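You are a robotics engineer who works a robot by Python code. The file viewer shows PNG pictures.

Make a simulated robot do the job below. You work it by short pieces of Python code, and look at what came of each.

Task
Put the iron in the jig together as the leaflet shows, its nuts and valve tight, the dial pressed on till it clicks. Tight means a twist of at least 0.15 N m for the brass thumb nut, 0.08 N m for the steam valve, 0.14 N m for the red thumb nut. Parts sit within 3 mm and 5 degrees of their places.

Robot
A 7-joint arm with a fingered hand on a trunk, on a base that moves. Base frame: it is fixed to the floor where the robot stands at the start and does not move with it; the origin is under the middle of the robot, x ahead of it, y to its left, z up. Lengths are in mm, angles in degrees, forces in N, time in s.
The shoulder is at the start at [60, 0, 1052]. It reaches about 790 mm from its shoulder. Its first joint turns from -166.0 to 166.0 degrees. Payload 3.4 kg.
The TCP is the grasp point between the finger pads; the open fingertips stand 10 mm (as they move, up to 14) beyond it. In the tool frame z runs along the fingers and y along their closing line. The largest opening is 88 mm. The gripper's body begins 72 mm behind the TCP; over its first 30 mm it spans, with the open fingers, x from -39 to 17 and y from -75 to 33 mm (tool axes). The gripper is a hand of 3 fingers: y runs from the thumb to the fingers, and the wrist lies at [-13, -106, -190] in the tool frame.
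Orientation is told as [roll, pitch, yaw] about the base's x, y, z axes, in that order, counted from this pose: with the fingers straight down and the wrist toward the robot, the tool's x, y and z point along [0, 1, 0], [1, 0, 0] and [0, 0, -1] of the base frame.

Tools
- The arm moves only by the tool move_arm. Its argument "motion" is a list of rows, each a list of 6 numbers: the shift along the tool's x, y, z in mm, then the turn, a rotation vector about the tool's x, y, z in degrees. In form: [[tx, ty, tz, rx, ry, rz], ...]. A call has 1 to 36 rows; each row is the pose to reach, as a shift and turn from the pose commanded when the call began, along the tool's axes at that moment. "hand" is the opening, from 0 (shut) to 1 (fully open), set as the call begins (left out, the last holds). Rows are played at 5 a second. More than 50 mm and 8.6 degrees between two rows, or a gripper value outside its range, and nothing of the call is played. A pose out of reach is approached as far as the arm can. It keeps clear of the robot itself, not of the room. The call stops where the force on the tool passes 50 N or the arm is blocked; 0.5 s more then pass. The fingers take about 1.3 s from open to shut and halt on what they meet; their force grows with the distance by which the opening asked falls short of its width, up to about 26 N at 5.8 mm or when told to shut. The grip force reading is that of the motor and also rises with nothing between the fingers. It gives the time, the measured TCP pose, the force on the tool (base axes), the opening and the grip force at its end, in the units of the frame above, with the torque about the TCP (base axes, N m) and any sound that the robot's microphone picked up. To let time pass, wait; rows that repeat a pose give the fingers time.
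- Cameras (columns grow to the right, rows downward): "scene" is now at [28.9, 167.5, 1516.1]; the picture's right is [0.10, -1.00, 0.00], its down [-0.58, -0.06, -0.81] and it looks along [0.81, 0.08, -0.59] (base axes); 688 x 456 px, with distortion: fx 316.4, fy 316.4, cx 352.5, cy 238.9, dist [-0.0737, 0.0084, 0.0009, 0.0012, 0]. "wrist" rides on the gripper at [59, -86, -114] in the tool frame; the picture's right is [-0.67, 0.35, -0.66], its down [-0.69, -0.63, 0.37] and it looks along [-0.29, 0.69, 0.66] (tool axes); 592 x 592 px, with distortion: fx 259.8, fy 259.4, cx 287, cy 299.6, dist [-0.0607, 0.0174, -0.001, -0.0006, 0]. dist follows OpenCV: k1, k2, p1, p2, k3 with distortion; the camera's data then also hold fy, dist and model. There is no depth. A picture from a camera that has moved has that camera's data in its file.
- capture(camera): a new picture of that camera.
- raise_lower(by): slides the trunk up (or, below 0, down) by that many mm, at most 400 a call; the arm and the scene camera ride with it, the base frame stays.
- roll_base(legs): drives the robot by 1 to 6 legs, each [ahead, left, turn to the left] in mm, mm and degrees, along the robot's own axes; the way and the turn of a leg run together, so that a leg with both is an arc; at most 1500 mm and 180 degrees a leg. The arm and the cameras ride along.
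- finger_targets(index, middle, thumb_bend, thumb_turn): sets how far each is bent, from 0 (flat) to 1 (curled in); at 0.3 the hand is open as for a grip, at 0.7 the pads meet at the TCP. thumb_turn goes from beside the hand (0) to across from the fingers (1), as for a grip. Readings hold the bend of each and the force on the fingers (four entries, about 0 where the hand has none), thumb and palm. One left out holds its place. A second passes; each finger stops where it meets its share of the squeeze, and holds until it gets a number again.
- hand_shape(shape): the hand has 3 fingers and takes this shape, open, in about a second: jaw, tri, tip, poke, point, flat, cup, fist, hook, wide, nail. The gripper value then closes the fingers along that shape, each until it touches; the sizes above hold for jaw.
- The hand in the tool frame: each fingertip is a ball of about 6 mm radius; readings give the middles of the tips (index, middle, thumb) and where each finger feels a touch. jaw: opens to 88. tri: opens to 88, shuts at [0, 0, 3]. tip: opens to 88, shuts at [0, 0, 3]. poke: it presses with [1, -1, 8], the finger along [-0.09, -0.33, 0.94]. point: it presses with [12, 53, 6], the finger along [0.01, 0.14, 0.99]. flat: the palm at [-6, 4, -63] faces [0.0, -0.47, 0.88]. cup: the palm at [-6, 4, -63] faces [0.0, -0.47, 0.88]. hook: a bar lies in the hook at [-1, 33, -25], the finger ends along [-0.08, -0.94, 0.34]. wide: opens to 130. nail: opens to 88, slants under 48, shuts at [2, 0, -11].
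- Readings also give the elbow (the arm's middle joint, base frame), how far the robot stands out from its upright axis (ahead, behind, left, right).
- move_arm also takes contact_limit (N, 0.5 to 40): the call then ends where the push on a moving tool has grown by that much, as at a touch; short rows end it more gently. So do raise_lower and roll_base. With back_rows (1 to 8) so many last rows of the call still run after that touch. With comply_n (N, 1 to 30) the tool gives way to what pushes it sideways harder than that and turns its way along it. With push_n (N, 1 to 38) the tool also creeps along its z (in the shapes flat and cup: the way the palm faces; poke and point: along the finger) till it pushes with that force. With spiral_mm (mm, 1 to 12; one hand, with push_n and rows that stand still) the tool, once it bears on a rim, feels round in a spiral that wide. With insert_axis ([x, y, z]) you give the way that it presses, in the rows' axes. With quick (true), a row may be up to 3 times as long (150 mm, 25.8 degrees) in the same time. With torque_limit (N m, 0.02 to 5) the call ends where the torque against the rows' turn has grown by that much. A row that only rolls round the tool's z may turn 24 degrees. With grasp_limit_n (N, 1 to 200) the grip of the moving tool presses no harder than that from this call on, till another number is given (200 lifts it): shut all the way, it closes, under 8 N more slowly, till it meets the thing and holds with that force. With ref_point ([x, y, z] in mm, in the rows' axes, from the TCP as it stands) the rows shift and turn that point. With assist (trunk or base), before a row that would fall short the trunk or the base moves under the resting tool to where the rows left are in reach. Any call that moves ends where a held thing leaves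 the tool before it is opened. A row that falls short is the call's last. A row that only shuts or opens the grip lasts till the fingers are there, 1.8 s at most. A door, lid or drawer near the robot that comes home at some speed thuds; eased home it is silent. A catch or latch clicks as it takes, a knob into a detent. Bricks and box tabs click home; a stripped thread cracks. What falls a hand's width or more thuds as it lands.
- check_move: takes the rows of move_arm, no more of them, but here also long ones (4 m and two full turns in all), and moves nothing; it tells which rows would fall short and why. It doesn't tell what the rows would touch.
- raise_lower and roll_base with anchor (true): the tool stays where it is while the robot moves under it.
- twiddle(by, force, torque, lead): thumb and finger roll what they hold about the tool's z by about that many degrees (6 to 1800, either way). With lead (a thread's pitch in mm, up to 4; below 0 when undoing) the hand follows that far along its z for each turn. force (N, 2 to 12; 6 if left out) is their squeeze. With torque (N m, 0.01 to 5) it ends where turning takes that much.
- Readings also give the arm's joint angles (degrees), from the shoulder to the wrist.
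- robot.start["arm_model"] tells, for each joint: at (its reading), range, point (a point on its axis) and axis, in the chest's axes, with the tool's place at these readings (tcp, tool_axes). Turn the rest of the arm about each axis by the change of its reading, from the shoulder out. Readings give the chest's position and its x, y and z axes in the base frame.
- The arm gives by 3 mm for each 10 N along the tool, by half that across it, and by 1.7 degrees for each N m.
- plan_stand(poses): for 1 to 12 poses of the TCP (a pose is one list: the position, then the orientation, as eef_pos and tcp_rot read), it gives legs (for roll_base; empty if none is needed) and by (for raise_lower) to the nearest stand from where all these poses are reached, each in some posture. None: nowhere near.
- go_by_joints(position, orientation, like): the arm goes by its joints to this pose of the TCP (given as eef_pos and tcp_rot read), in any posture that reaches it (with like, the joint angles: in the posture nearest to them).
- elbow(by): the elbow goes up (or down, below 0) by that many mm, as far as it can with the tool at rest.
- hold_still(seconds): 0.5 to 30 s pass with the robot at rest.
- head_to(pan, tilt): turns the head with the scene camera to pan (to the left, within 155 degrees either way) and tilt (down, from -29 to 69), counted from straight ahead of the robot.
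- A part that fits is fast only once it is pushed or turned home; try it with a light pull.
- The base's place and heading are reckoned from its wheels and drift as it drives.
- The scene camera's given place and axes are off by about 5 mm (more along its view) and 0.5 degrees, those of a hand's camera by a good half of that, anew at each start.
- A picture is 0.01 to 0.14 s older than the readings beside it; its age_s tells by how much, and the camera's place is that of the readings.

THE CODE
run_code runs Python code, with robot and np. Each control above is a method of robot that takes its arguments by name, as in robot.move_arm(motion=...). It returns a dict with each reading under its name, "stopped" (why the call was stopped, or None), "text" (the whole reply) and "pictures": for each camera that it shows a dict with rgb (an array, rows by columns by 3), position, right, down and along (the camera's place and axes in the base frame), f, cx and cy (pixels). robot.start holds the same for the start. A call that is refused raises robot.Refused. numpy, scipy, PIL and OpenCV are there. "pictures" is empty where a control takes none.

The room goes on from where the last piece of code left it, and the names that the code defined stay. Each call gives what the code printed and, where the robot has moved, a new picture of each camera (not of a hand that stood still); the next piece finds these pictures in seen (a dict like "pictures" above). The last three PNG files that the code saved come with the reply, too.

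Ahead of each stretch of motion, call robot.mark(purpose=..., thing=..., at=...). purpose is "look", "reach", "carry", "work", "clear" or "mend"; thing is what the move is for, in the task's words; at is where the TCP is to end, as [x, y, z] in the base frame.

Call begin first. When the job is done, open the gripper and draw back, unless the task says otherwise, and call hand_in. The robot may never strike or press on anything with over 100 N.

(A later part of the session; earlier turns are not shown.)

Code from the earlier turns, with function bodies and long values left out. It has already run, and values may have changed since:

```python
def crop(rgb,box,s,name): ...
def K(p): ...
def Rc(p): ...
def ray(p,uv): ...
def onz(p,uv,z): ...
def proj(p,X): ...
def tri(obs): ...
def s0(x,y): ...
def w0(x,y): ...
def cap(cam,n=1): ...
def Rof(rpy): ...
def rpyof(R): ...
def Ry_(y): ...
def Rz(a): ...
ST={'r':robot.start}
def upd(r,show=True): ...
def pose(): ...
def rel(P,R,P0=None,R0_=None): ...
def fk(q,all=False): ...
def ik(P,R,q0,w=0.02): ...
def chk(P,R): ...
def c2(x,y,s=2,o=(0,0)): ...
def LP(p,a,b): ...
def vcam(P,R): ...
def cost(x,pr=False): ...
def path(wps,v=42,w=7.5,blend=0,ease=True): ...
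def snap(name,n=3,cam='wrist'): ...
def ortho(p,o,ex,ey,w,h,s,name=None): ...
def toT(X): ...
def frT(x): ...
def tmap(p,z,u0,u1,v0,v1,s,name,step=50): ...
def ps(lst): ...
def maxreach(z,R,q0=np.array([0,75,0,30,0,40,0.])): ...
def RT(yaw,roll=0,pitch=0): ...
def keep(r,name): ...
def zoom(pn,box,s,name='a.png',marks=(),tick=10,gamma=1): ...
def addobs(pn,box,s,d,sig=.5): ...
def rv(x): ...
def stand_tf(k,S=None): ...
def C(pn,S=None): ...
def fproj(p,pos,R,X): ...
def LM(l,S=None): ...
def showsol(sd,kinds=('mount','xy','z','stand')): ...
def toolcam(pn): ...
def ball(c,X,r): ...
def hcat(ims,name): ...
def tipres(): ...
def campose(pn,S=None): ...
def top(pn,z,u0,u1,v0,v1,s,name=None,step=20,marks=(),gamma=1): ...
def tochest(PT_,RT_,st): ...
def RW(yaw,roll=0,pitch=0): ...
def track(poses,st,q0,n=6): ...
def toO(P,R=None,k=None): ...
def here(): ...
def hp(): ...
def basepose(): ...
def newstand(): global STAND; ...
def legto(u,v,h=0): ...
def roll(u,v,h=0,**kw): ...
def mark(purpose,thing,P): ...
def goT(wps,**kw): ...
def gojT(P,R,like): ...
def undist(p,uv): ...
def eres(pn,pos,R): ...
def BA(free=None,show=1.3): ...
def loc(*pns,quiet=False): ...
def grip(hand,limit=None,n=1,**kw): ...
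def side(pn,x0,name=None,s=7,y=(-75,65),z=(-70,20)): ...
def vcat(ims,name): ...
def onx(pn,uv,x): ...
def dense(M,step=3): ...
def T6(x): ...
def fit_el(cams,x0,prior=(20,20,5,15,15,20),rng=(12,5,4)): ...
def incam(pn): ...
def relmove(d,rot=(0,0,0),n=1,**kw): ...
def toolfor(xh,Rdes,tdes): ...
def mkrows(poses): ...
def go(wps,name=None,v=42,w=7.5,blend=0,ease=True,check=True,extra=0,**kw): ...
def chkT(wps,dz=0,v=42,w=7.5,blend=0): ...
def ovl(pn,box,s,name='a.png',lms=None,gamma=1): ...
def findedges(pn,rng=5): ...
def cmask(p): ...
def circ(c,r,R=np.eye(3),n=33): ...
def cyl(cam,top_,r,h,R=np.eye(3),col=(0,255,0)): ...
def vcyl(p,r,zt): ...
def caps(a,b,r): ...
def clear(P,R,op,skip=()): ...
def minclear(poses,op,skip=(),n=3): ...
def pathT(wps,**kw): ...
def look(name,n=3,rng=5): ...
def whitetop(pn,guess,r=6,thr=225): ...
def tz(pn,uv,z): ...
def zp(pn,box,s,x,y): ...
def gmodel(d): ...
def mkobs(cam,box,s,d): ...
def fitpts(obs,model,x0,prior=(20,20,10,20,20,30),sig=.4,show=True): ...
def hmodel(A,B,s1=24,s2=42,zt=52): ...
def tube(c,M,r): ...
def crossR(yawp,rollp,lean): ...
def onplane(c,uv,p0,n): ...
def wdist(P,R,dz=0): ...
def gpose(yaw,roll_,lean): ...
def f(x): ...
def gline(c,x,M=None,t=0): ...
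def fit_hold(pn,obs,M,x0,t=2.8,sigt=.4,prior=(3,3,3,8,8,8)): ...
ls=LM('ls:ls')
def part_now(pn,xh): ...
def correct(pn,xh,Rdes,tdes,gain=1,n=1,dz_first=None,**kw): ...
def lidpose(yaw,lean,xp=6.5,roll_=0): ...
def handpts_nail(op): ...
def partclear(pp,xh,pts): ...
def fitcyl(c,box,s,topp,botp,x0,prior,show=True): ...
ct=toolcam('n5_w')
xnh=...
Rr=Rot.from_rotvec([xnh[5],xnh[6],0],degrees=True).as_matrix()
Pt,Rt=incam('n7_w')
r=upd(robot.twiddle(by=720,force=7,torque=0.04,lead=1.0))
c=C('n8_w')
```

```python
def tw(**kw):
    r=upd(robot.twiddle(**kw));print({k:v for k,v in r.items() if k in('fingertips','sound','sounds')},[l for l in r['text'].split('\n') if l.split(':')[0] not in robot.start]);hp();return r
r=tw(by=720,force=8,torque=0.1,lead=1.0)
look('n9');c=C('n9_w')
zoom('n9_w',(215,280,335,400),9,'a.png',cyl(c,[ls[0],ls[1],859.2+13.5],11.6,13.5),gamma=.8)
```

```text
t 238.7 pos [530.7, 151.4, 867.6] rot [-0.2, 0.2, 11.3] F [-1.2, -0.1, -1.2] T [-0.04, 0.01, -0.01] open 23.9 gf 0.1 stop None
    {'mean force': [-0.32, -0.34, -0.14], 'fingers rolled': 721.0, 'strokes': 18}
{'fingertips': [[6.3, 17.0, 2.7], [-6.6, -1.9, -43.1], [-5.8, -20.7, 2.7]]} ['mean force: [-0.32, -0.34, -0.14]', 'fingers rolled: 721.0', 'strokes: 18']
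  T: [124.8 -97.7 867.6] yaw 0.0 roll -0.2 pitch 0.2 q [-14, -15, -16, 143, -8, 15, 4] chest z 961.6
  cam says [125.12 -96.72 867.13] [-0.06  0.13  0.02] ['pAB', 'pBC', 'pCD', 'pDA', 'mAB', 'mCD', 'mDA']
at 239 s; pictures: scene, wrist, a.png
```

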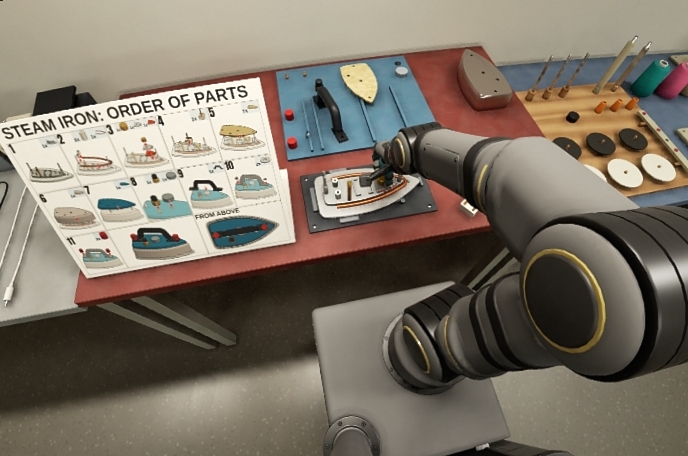

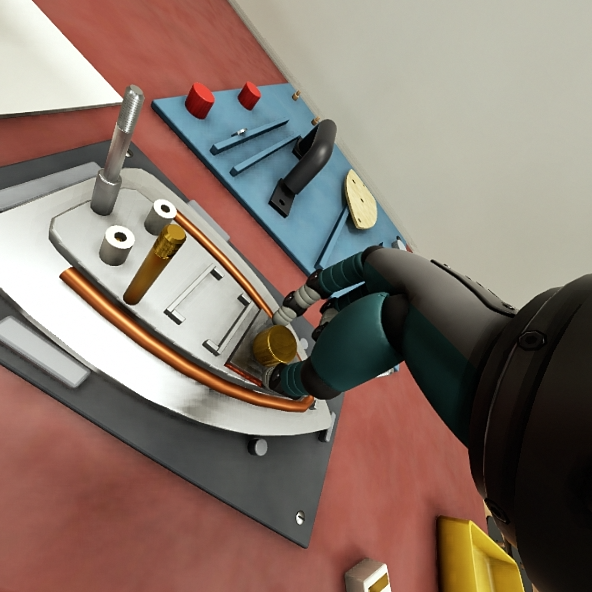

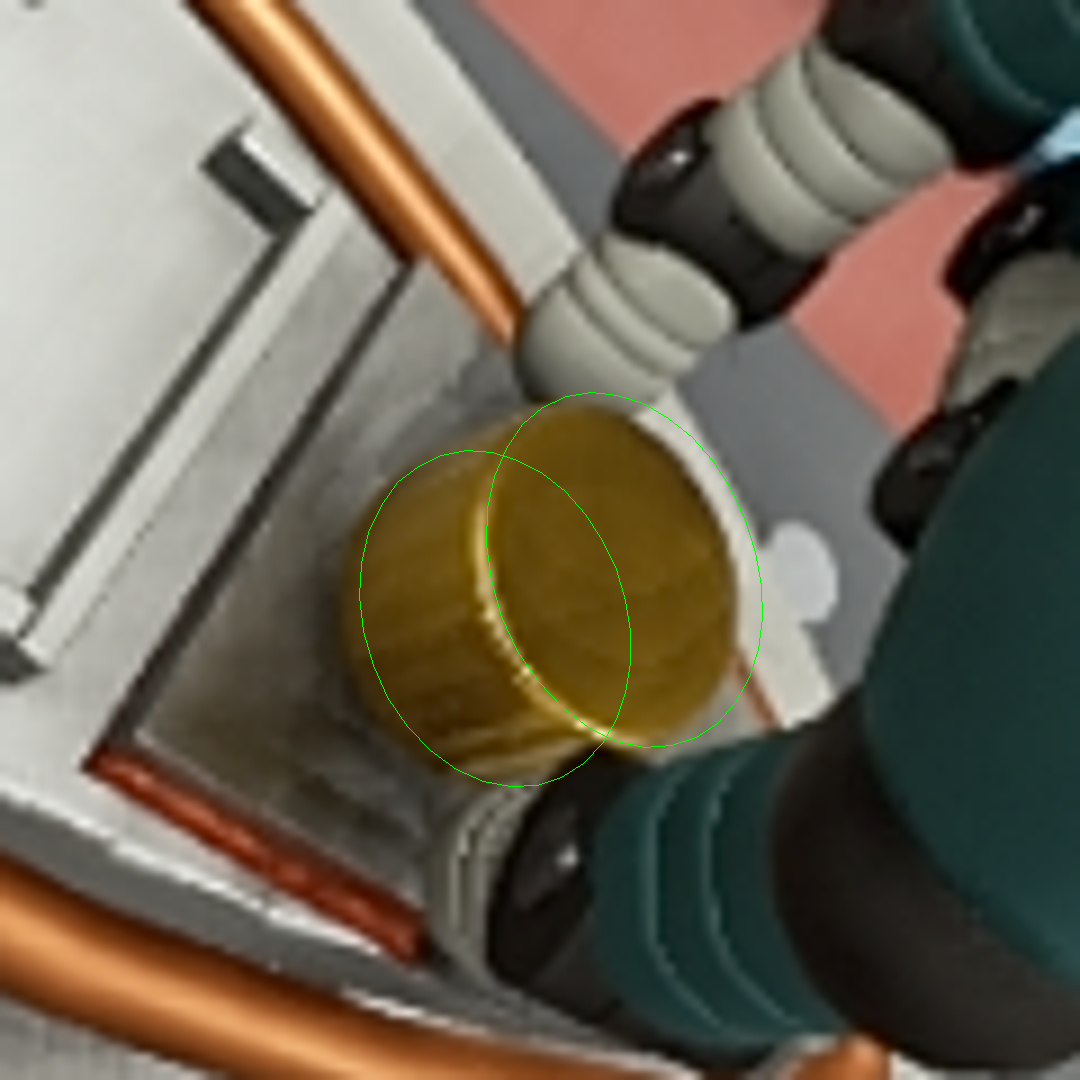

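```python
r=upd(robot.move_arm(motion=[[0,0,0,0,0,0]],grasp_limit_n=200));print(r['fingertips'])
r=tw(by=1000,force=8,torque=0.21,lead=1.0)
look('n10');c=C('n10_w')
zoom('n10_w',(215,280,335,400),9,'a.png',cyl(c,[ls[0],ls[1],855.2+13.5],11.6,13.5),gamma=.8)
```

```text
t 239.2 pos [530.7, 151.4, 867.5] rot [-0.2, 0.2, 11.3] F [0.5, 0.0, -0.2] T [-0.04, -0.03, 0.0] open 25.3 gf 0.1 stop None
    {'mean force': [0.18, -0.17, -0.03], "joints allow a turn about the tool's z of": [0.0, 0.0]}
[[-0.4, 18.6, 2.3], [-6.8, -2.8, -40.5], [-0.1, -19.2, 2.3]]
t 278.2 pos [530.4, 152.1, 865.9] rot [0.0, 0.0, 11.5] F [0.8, -2.3, 0.3] T [0.0, -0.01, -0.01] open 17.8 gf 8.1 stop the wrist has no room to roll
    {'mean force': [0.66, -1.58, -0.04], 'touch': [[2.2, 8.1, 3.1], None, [1.1, -14.3, 1.3]], 'fingers rolled': 560.0, 'strokes': 15}
{'fingertips': [[-0.9, 11.5, 2.7], [-7.4, -2.2, -49.0], [0.2, -18.2, 1.7]]} ['mean force: [0.66, -1.58, -0.04]', 'touch: [[2.2, 8.1, 3.1], -, [1.1, -14.3, 1.3]]', 'fingers rolled: 560.0', 'strokes: 15']
  T: [124.7 -96.9 865.9] yaw 0.2 roll 0.0 pitch 0.0 q [-14, -15, -17, 143, -8, 15, 3] chest z 961.6
  cam says [125.76 -97.2  866.42] [-0.08 -0.01  0.14] ['pAB', 'pBC', 'pCD', 'pDA', 'mAB', 'mDA']
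at 278 s; pictures: scene, wrist, a.png
```

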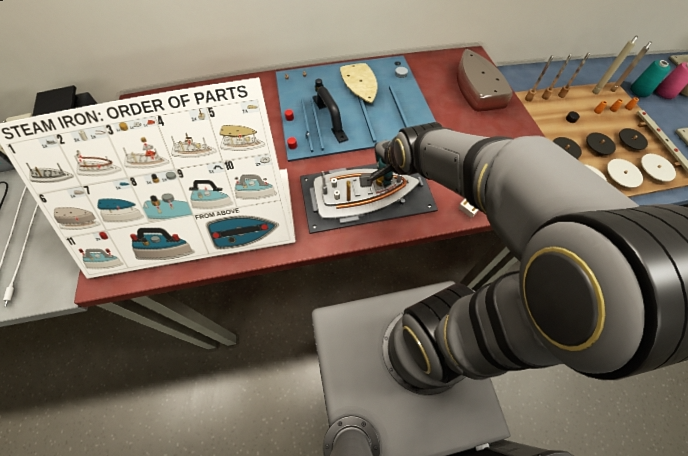

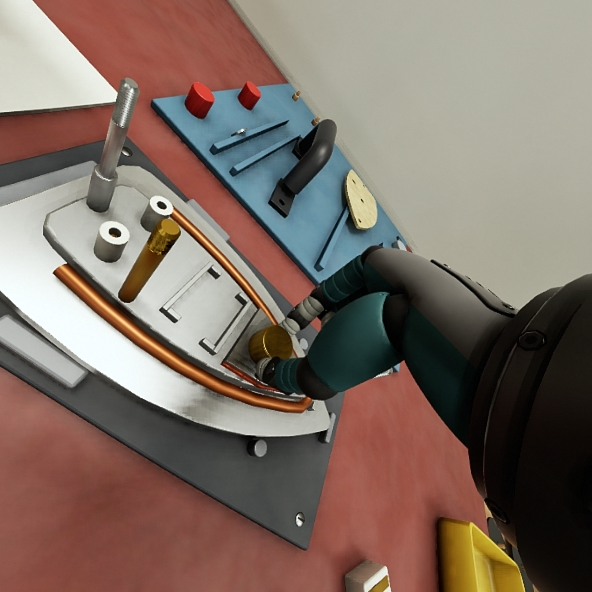

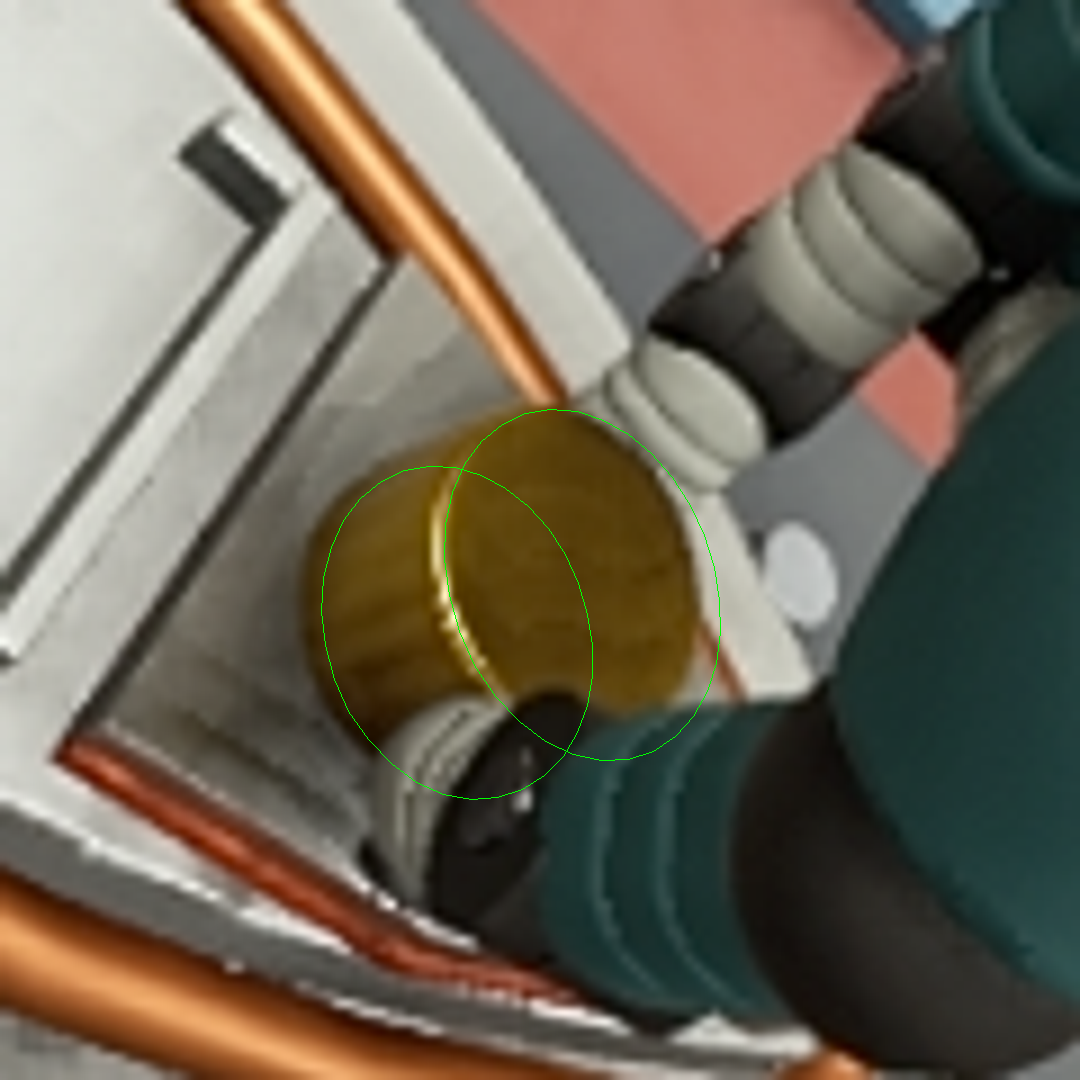

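```python
hcat([ovl('n9_w',(40,70,340,470),2,None),ovl('n10_w',(40,70,340,470),2,None)],'a.png')
print(robot.check_move(motion=[[0,0,0,0,0,2*k] for k in range(1,21)])['text'][:200])
```

```text
every row is in reach
fingertips at the last pose, as now bent (base frame): [[540.0, 146.0, 863.0], [525.0, 146.0, 915.0], [515.0, 160.0, 865.0]]
at 278 s; pictures: scene, wrist, a.png
```

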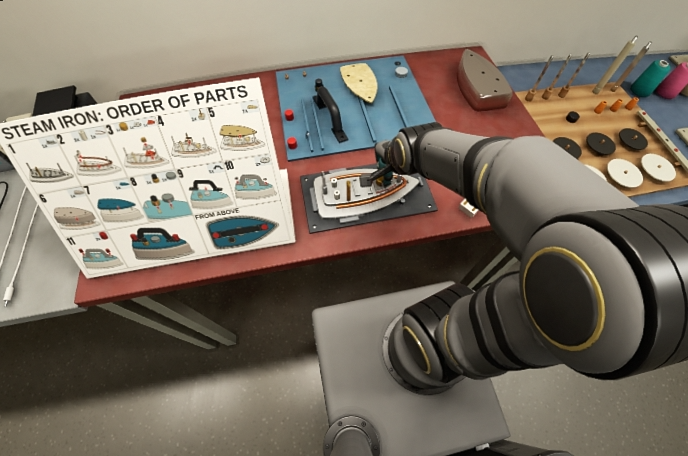

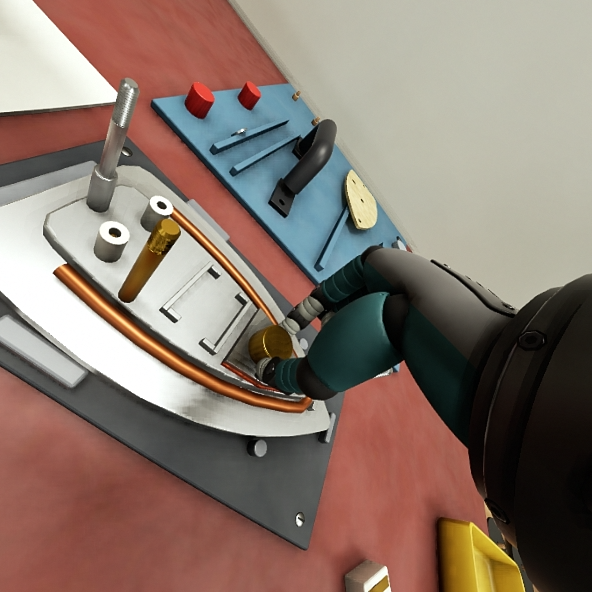

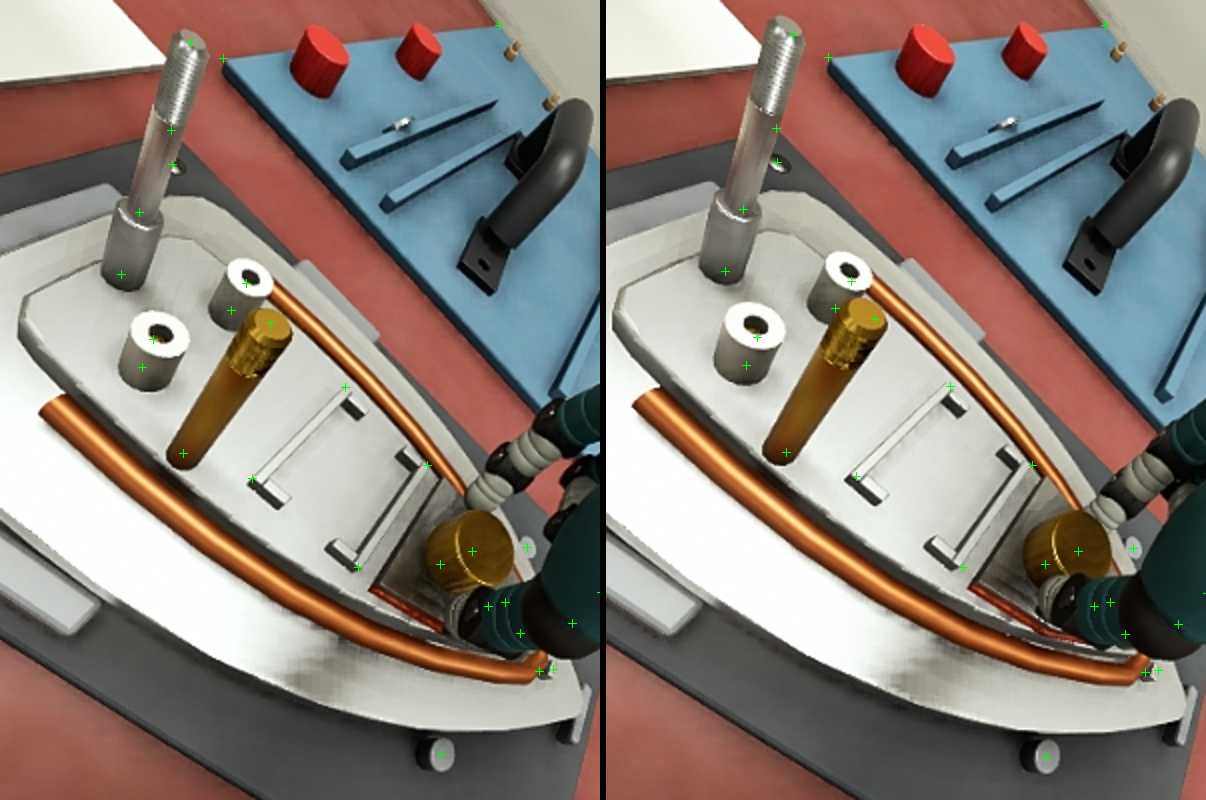

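```python
r=relmove([-1.5,1.9,0],n=1,hand=0.33,extra=1);print(r['fingertips'])
r=grip(0,200,n=2);print(r.get('touch'))
tc=np.array([r['touch'][0],r['touch'][2]]);print('centre',tc.mean(0))
def torq(n=6):
    T_=[];F_=[]
    for i in range(n):
        rr=robot.move_arm(motion=[[0,0,0,0,0,0]]);T_.append(rr['ft_torque']);F_.append(rr['contact_force'])
    upd(rr,False);print('  torque',np.mean(T_,0).round(3),'sd',np.std(T_,0).round(3),'F',np.mean(F_,0).round(2));return np.mean(T_,0)
look('n11');zoom('n11_w',(215,280,335,400),9,'a.png',gamma=.8)
```

```text
t 279.2 pos [528.3, 151.9, 866.4] rot [0.0, 0.0, 11.5] F [0.0, 0.2, 0.3] T [-0.03, -0.01, 0.0] open 25.5 gf 0.1 stop None
    {"joints allow a turn about the tool's z of": [0.0, 0.0]}
  T: [122.6 -96.7 866.4] yaw 0.2 roll 0.0 pitch 0.0 q [-14, -15, -16, 143, -8, 15, 4] chest z 961.6
[[0.4, 15.5, 3.2], [-7.4, -2.2, -49.0], [-1.5, -22.1, 2.0]]
t 280.9 pos [527.9, 152.3, 865.9] rot [-0.2, -0.1, 11.3] F [0.2, -5.0, 0.0] T [0.0, -0.04, -0.01] open 16.4 gf 26.3 stop None
    {'mean force': [0.26, -1.89, 0.05], 'touch': [[2.4, 9.5, 2.9], None, [0.5, -12.1, 0.7]], "joints allow a turn about the tool's z of": [0.0, 0.0]}
  tips [[0.4, 12.3, 2.5], [-6.5, -2.8, -47.1], [-1.1, -14.7, 2.2]] ff [20.0, 0.0, 0.1, 0.1, 20.9, 0.0]
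[[2.4, 9.5, 2.9], None, [0.5, -12.1, 0.7]]
centre [ 1.45 -1.3   1.8 ]
  cam says [124.05 -97.14 865.77] [-0.11 -0.01  0.04] ['pAB', 'pBC', 'pCD', 'pDA', 'mAB', 'mCD', 'mDA']
at 281 s; pictures: scene, wrist, a.png
```

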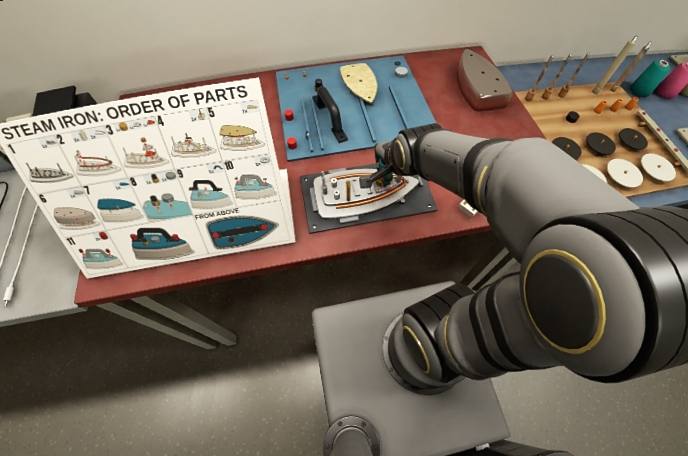

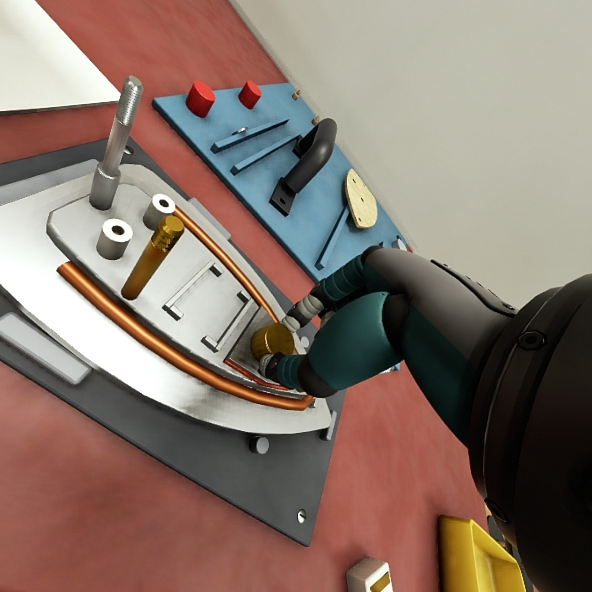

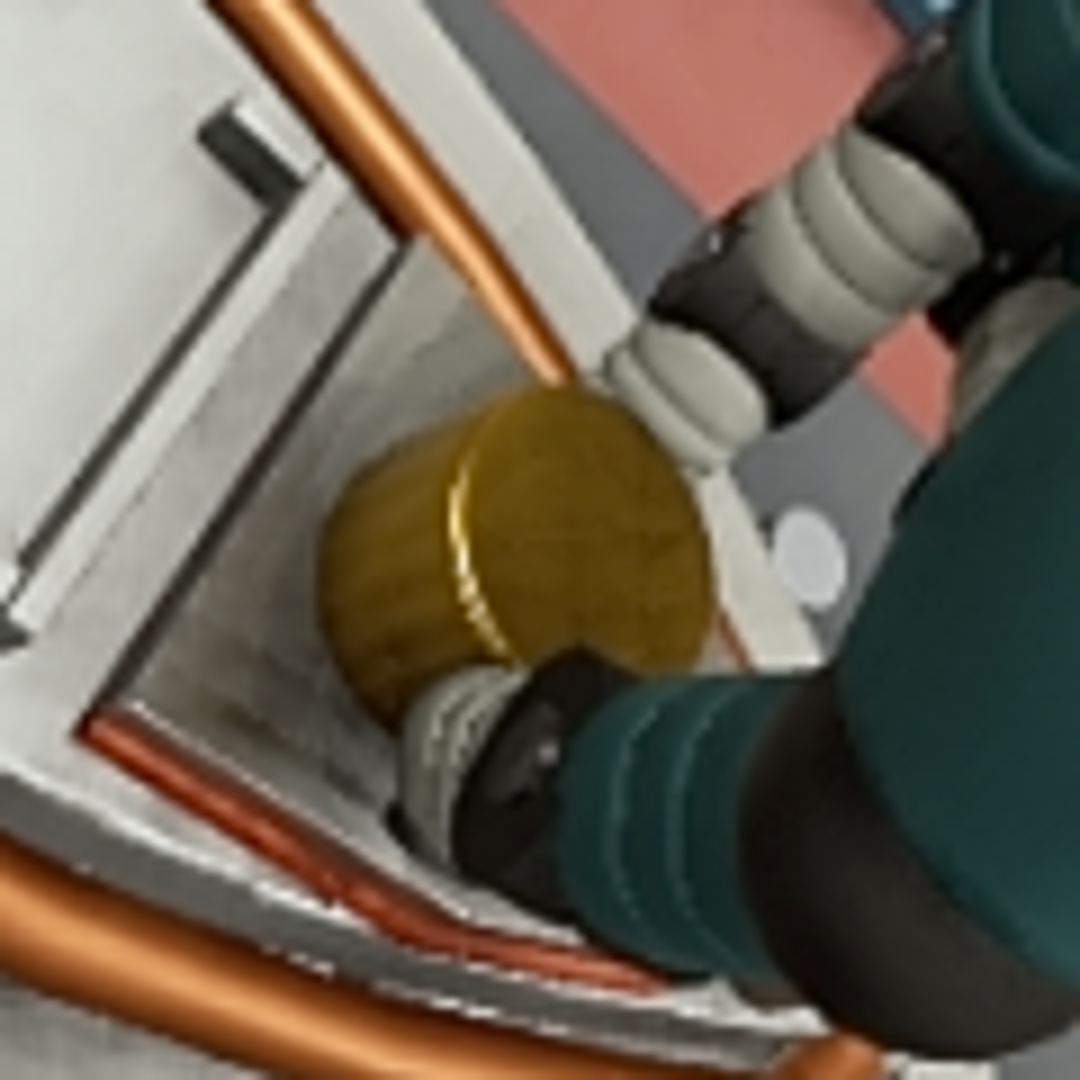

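```python
r=relmove([0.3,2.8,0],n=2,hand=0.33,extra=1);print(r['fingertips'])
look('n12');c=C('n12_w');zoom('n12_w',(215,280,335,400),9,'a.png',cyl(c,[ls[0],ls[1]+1.7,855.2+13.5],11.6,13.5),gamma=.8)
```

```text
t 282.1 pos [528.6, 155.0, 865.5] rot [-0.1, -0.1, 11.5] F [0.8, -0.7, 0.1] T [0.01, 0.06, -0.01] open 29.1 gf 0.0 stop None
    {"joints allow a turn about the tool's z of": [0.0, 0.0]}
  T: [123.5 -93.7 865.5] yaw 0.2 roll -0.1 pitch -0.1 q [-13, -15, -15, 143, -9, 15, 5] chest z 961.6
[[-0.1, 20.0, 2.6], [-7.3, -3.0, -41.0], [0.2, -22.2, 1.7]]
  cam says [124.46 -93.16 866.58] [-0.1  -0.04  0.15] ['pAB', 'pBC', 'pCD', 'pDA', 'mAB', 'mDA']
at 282 s; pictures: scene, wrist, a.png
```

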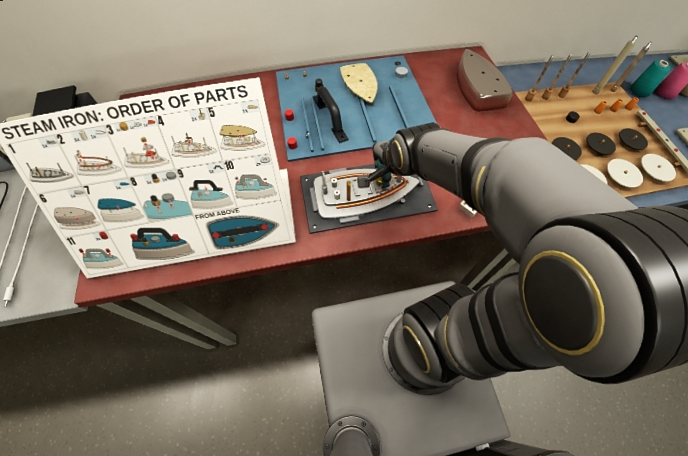

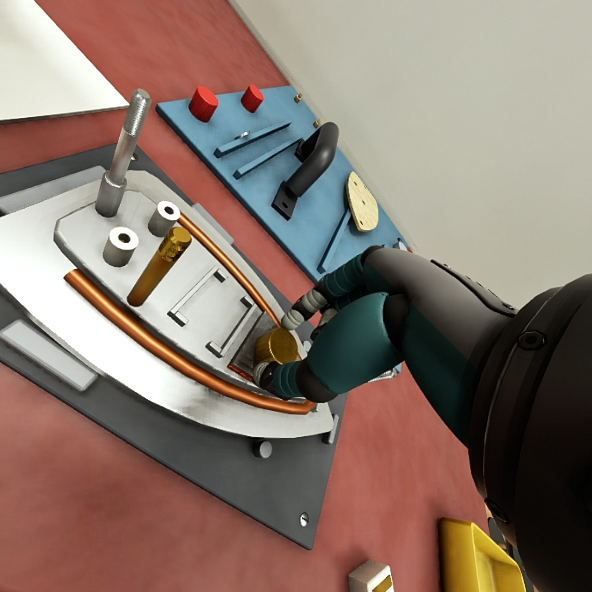

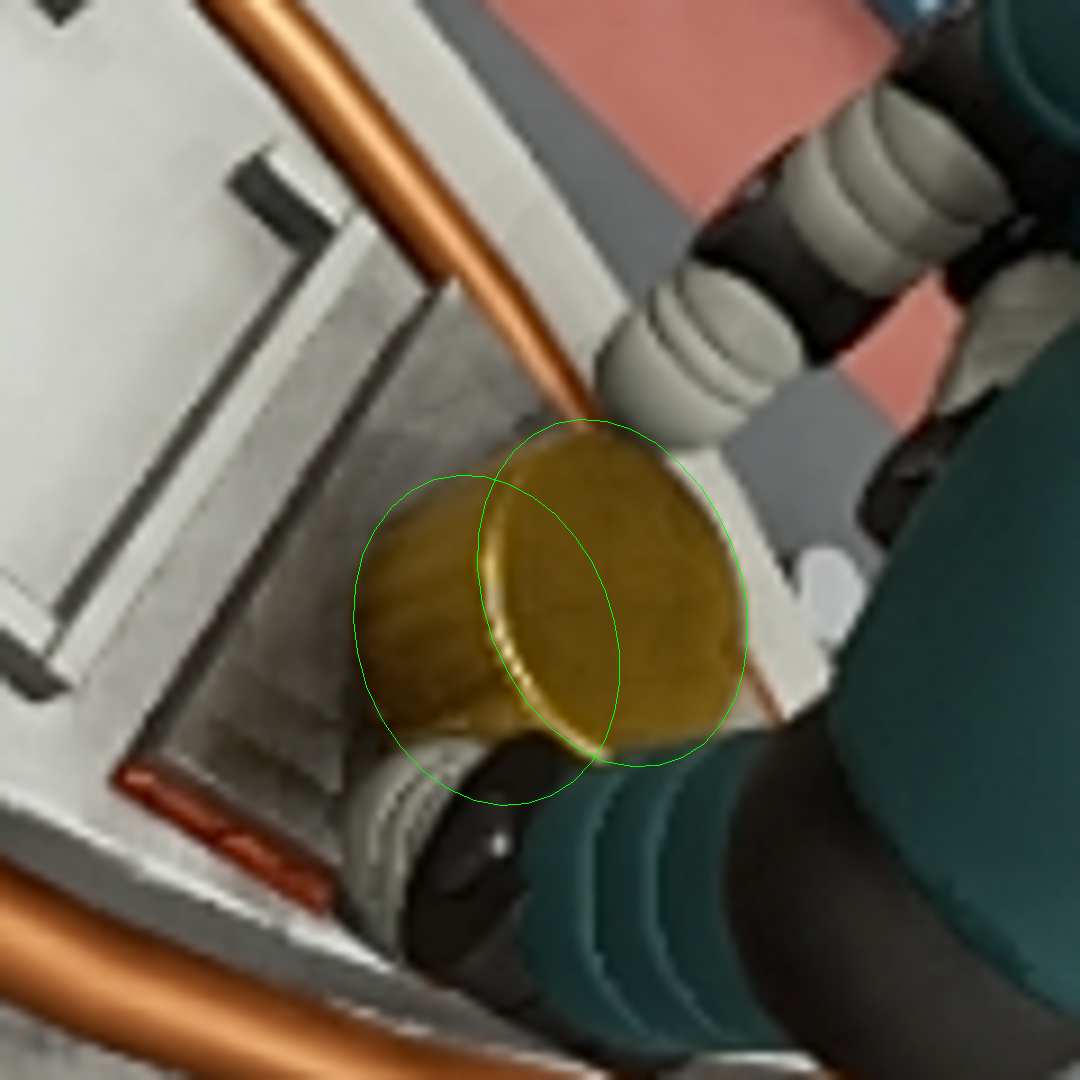

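```python
r=grip(0,200,n=2);print(r.get('touch'))
tc=np.array([r['touch'][0],r['touch'][2]]);cen=tc.mean(0);print('centre',cen)
rows=[[0,0,0,0,0,2.0*k] for k in range(1,21)]
r=upd(robot.move_arm(motion=rows,torque_limit=0.2,ref_point=[-0.7,float(cen[1]),0]));hp();print(r['fingertips'],r['finger forces'],r.get('touch'))
torq(4)
look('n13');zoom('n13_w',(215,280,335,400),9,'a.png',gamma=.8)
```

```text
t 283.6 pos [528.4, 155.3, 865.0] rot [-0.1, 0.0, 11.5] F [-0.9, 1.2, -0.5] T [0.02, 0.01, 0.02] open 17.8 gf 11.0 stop None
    {'mean force': [0.17, 0.78, -0.21], 'touch': [[-0.3, 9.4, 3.2], None, [-0.2, -12.2, 1.9]], "joints allow a turn about the tool's z of": [0.0, 0.0]}
  tips [[2.1, 12.2, 3.3], [-7.4, -3.0, -43.9], [0.7, -15.2, 1.6]] ff [11.5, 0.0, 0.0, 0.0, 11.5, 0.0]
[[-0.3, 9.4, 3.2], None, [-0.2, -12.2, 1.9]]
centre [-0.25 -1.4   2.55]
t 288.4 pos [535.5, 156.2, 866.9] rot [0.2, -0.1, -12.1] F [9.9, 1.8, -4.8] T [0.0, -0.03, -0.01] open 11.1 gf 26.0 stop stopped in row 13: the held thing left the tool; the commanded pose is now the measured one
    {'touch': [[0.7, 2.1, 0.3], None, None], "joints allow a turn about the tool's z of": [190.0, -10.0], 'stopped in row 13': 'the held thing left the tool; the commanded pose is now the measured one'}
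  T: [130.5 -93.9 866.9] yaw -23.4 roll 0.2 pitch -0.1 q [16, -13, 22, 141, -35, 22, 60] chest z 961.2
[[2.3, 1.4, -0.3], [-7.2, -2.1, -49.4], [8.3, 10.3, -7.1]] [18.5, 0.0, 0.0, 0.0, 0.1, 0.0] [[0.7, 2.1, 0.3], None, None]
  torque [ 0.01 -0.05  0.03] sd [0.01 0.02 0.03] F [11.32  2.15 -4.42]
  cam says [131.85 -91.84 866.82] [  0.38  -0.23 -23.42] ['pBC', 'pCD', 'pDA', 'mAB', 'mCD', 'mDA']
at 291 s; pictures: scene, wrist, a.png
```

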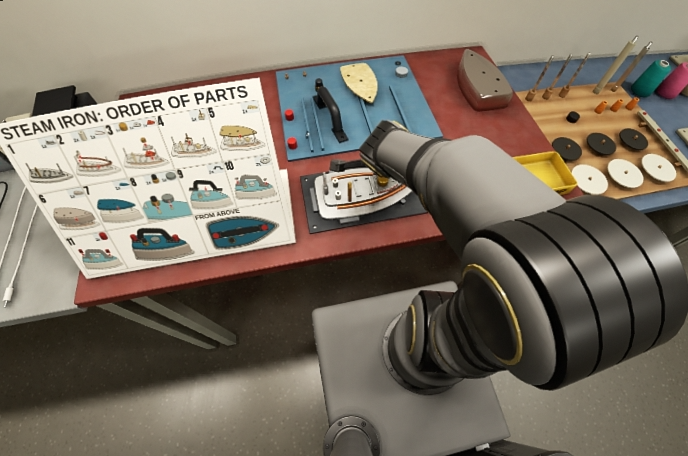

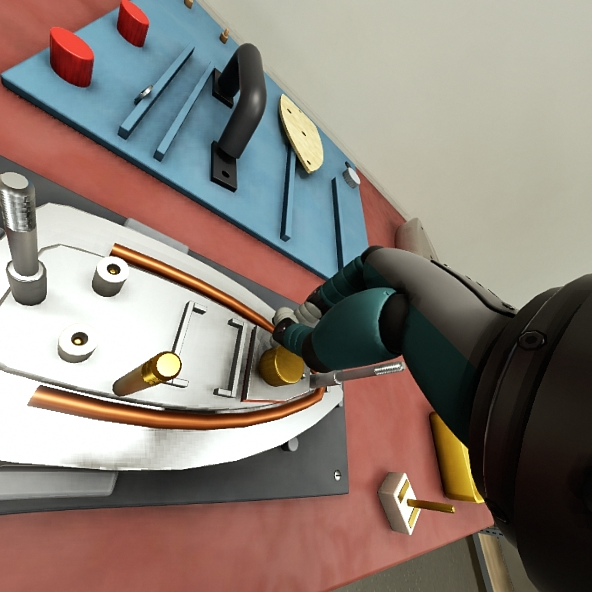

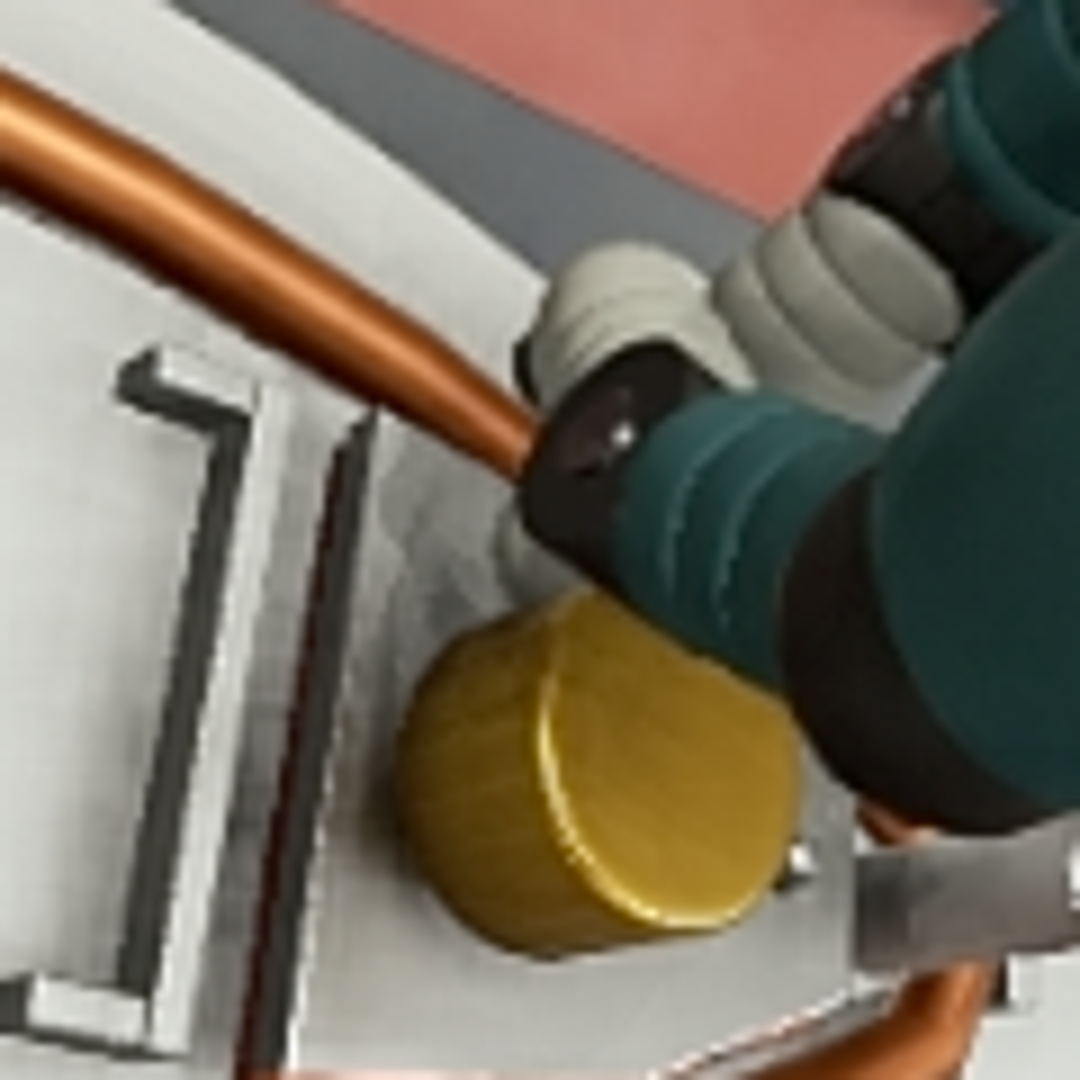

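```python
mark('mend','brass thumb nut',[125,-94,885])
print(ST['r']['bend'])
r=upd(robot.finger_targets(index=0.58));print(r['fingertips'],r['finger forces'],r.get('touch'))
r=relmove([-2,0,20],n=3,contact_limit=3);print(r['fingertips'],r['finger forces'],r.get('touch'))
q0=np.array(r['joint angles'])
for st in [(-275.5,-97.8,0,-90),(-275.5,-97.8,0,-190),(-275.5,-97.8,0,-250),(-320,-97.8,0,-90),(-320,-97.8,0,-190)]:
    print(st,track([([124.5,-94,866],y) for y in (-23,0,25,40)],st,q0))
```

```text
[0.73, 1.0, 0.8, 1.0]
t 292.5 pos [531.4, 158.1, 868.7] rot [0.1, 0.0, -12.1] F [1.2, 0.7, 1.0] T [0.02, -0.02, 0.01] open 0.0 gf 0.0 stop None
    {'mean force': [2.88, 0.83, -1.36]}
[[5.0, 20.1, 3.2], [-7.2, -2.1, -49.4], [4.8, 15.5, -10.1]] [0.0, 0.1, 0.0, 0.0, 0.0, 0.0] None
t 293.8 pos [528.7, 157.1, 887.8] rot [0.1, 0.0, -12.1] F [0.8, 0.6, 0.2] T [0.01, -0.04, 0.04] open 0.0 gf 0.1 stop None
    {"joints allow a turn about the tool's z of": [130.0, -240.0]}
  T: [124.  -91.7 887.8] yaw -23.4 roll 0.1 pitch 0.0 q [12, -17, 18, 140, -29, 26, 53] chest z 961.5
[[5.0, 20.1, 3.2], [-7.2, -2.1, -49.4], [4.8, 15.5, -10.1]] [0.0, 0.1, 0.1, 0.1, 0.0, 0.1] None
(-275.5, -97.8, 0, -90) [([15, -14, 22, 142, -35, 23, 59], np.float64(0.0)), ([-13, -15, -14, 143, -9, 15, 6], np.float64(0.0)), ([-52, -20, -59, 138, 9, 21, -42], np.float64(0.0)), ([-68, -25, -75, 133, 8, 29, -58], np.float64(0.0))]
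(-275.5, -97.8, 0, -190) [([6, -23, 12, 130, -19, 41, 40], np.float64(0.0)), ([-8, -24, -8, 131, -5, 36, 3], np.float64(0.0)), ([-26, -23, -31, 127, 10, 41, -37], np.float64(0.0)), ([-36, -20, -43, 122, 18, 48, -58], np.float64(0.0))]
(-275.5, -97.8, 0, -250) [([5, -24, 10, 119, -16, 52, 34], np.float64(0.0)), ([-6, -25, -6, 120, -4, 48, 1], np.float64(0.0)), ([-20, -23, -24, 117, 11, 52, -34], np.float64(0.0)), ([-27, -19, -34, 113, 19, 59, -54], np.float64(0.0))]
(-320, -97.8, 0, -90) [([14, -4, 20, 132, -43, 24, 65], np.float64(0.0)), ([2, -4, 1, 133, 4, 14, -6], np.float64(0.0)), ([-2, 0, -12, 129, 47, 28, -73], np.float64(0.0)), ([1, 4, -13, 124, 51, 40, -90], np.float64(0.0))]
(-320, -97.8, 0, -190) [([10, -13, 15, 121, -21, 40, 41], np.float64(0.0)), ([0, -14, -2, 122, 1, 34, -2], np.float64(0.0)), ([-9, -10, -17, 118, 25, 42, -48], np.float64(0.0)), ([-10, -5, -22, 113, 35, 52, -70], np.float64(0.0))]
at 294 s; pictures: scene, wrist
```

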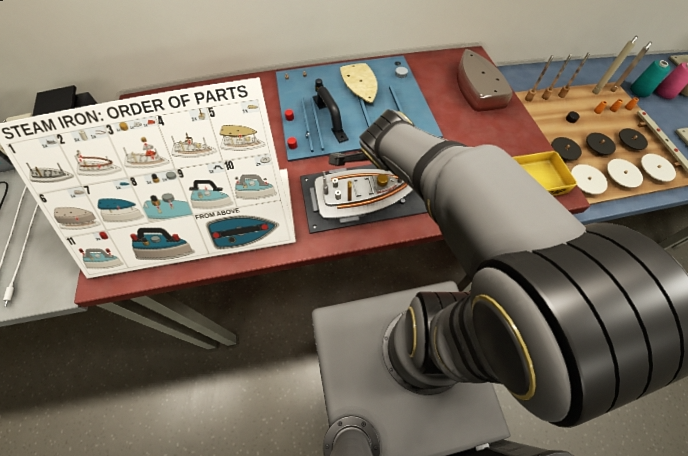

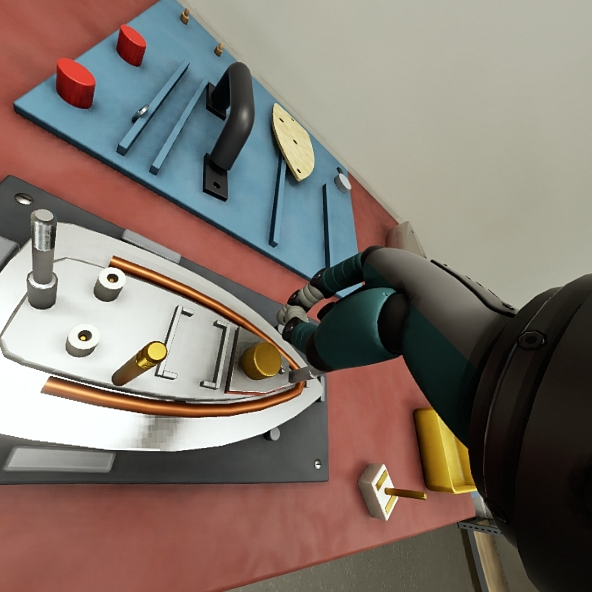

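```python
r=upd(robot.raise_lower(by=-130,anchor=True));hp()
Rn=RW(22)
wps=[(np.array([124.3,-93.8,880.]),Rn)]
print(minclear(pathT(wps),36,skip=('ls',)),chkT(wps+[(np.array([124.3,-93.8,866.]),Rn),(np.array([124.3,-93.8,866.]),RW(-25))]))
r=goT(wps,hand=0.4,extra=1,contact_limit=None) if False else goT(wps,hand=0.4,extra=1)
print(r['fingertips'],r['shape'])
look('n14');c=C('n14_w');zoom('n14_w',(215,280,335,400),9,'a.png',cyl(c,[ls[0],ls[1]+1.7,855.2+13.5],11.6,13.5),gamma=.8);ovl('n14_w',(30,70,340,470),3,'b.png')
```

```text
t 296.2 pos [530.0, 157.5, 888.7] rot [0.1, -0.1, -12.1] F [-0.2, -0.2, -0.8] T [-0.07, -0.01, 0.04] open 0.0 gf 0.0 stop None
  T: [125.3 -91.5 888.7] yaw -23.4 roll 0.1 pitch -0.1 q [5, -24, 10, 121, -16, 50, 35] chest z 832.7
[('fs', 23.8), ('fs2', 25.4), ('lp', 25.7)] every row is in reach
t 298.3 pos [527.3, 154.7, 879.8] rot [-0.2, -0.4, 33.3] F [-0.4, 0.7, 0.2] T [-0.02, -0.05, 0.01] open 34.9 gf 0.0 stop None
    {"joints allow a turn about the tool's z of": [150.0, -100.0]}
  T: [122.1 -93.8 879.8] yaw 22.0 roll -0.2 pitch -0.4 q [-20, -24, -24, 121, 9, 48, -32] chest z 832.7
[[0.4, 22.6, 3.2], [-6.2, -2.5, -40.1], [0.0, -23.5, 2.3]] tip
  cam says [124.67 -94.3  879.54] [-0.25 -0.31 21.92] ['pAB', 'pBC', 'pCD', 'pDA', 'mAB', 'mCD', 'mDA']
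at 298 s; pictures: scene, wrist, a.png, b.png
```

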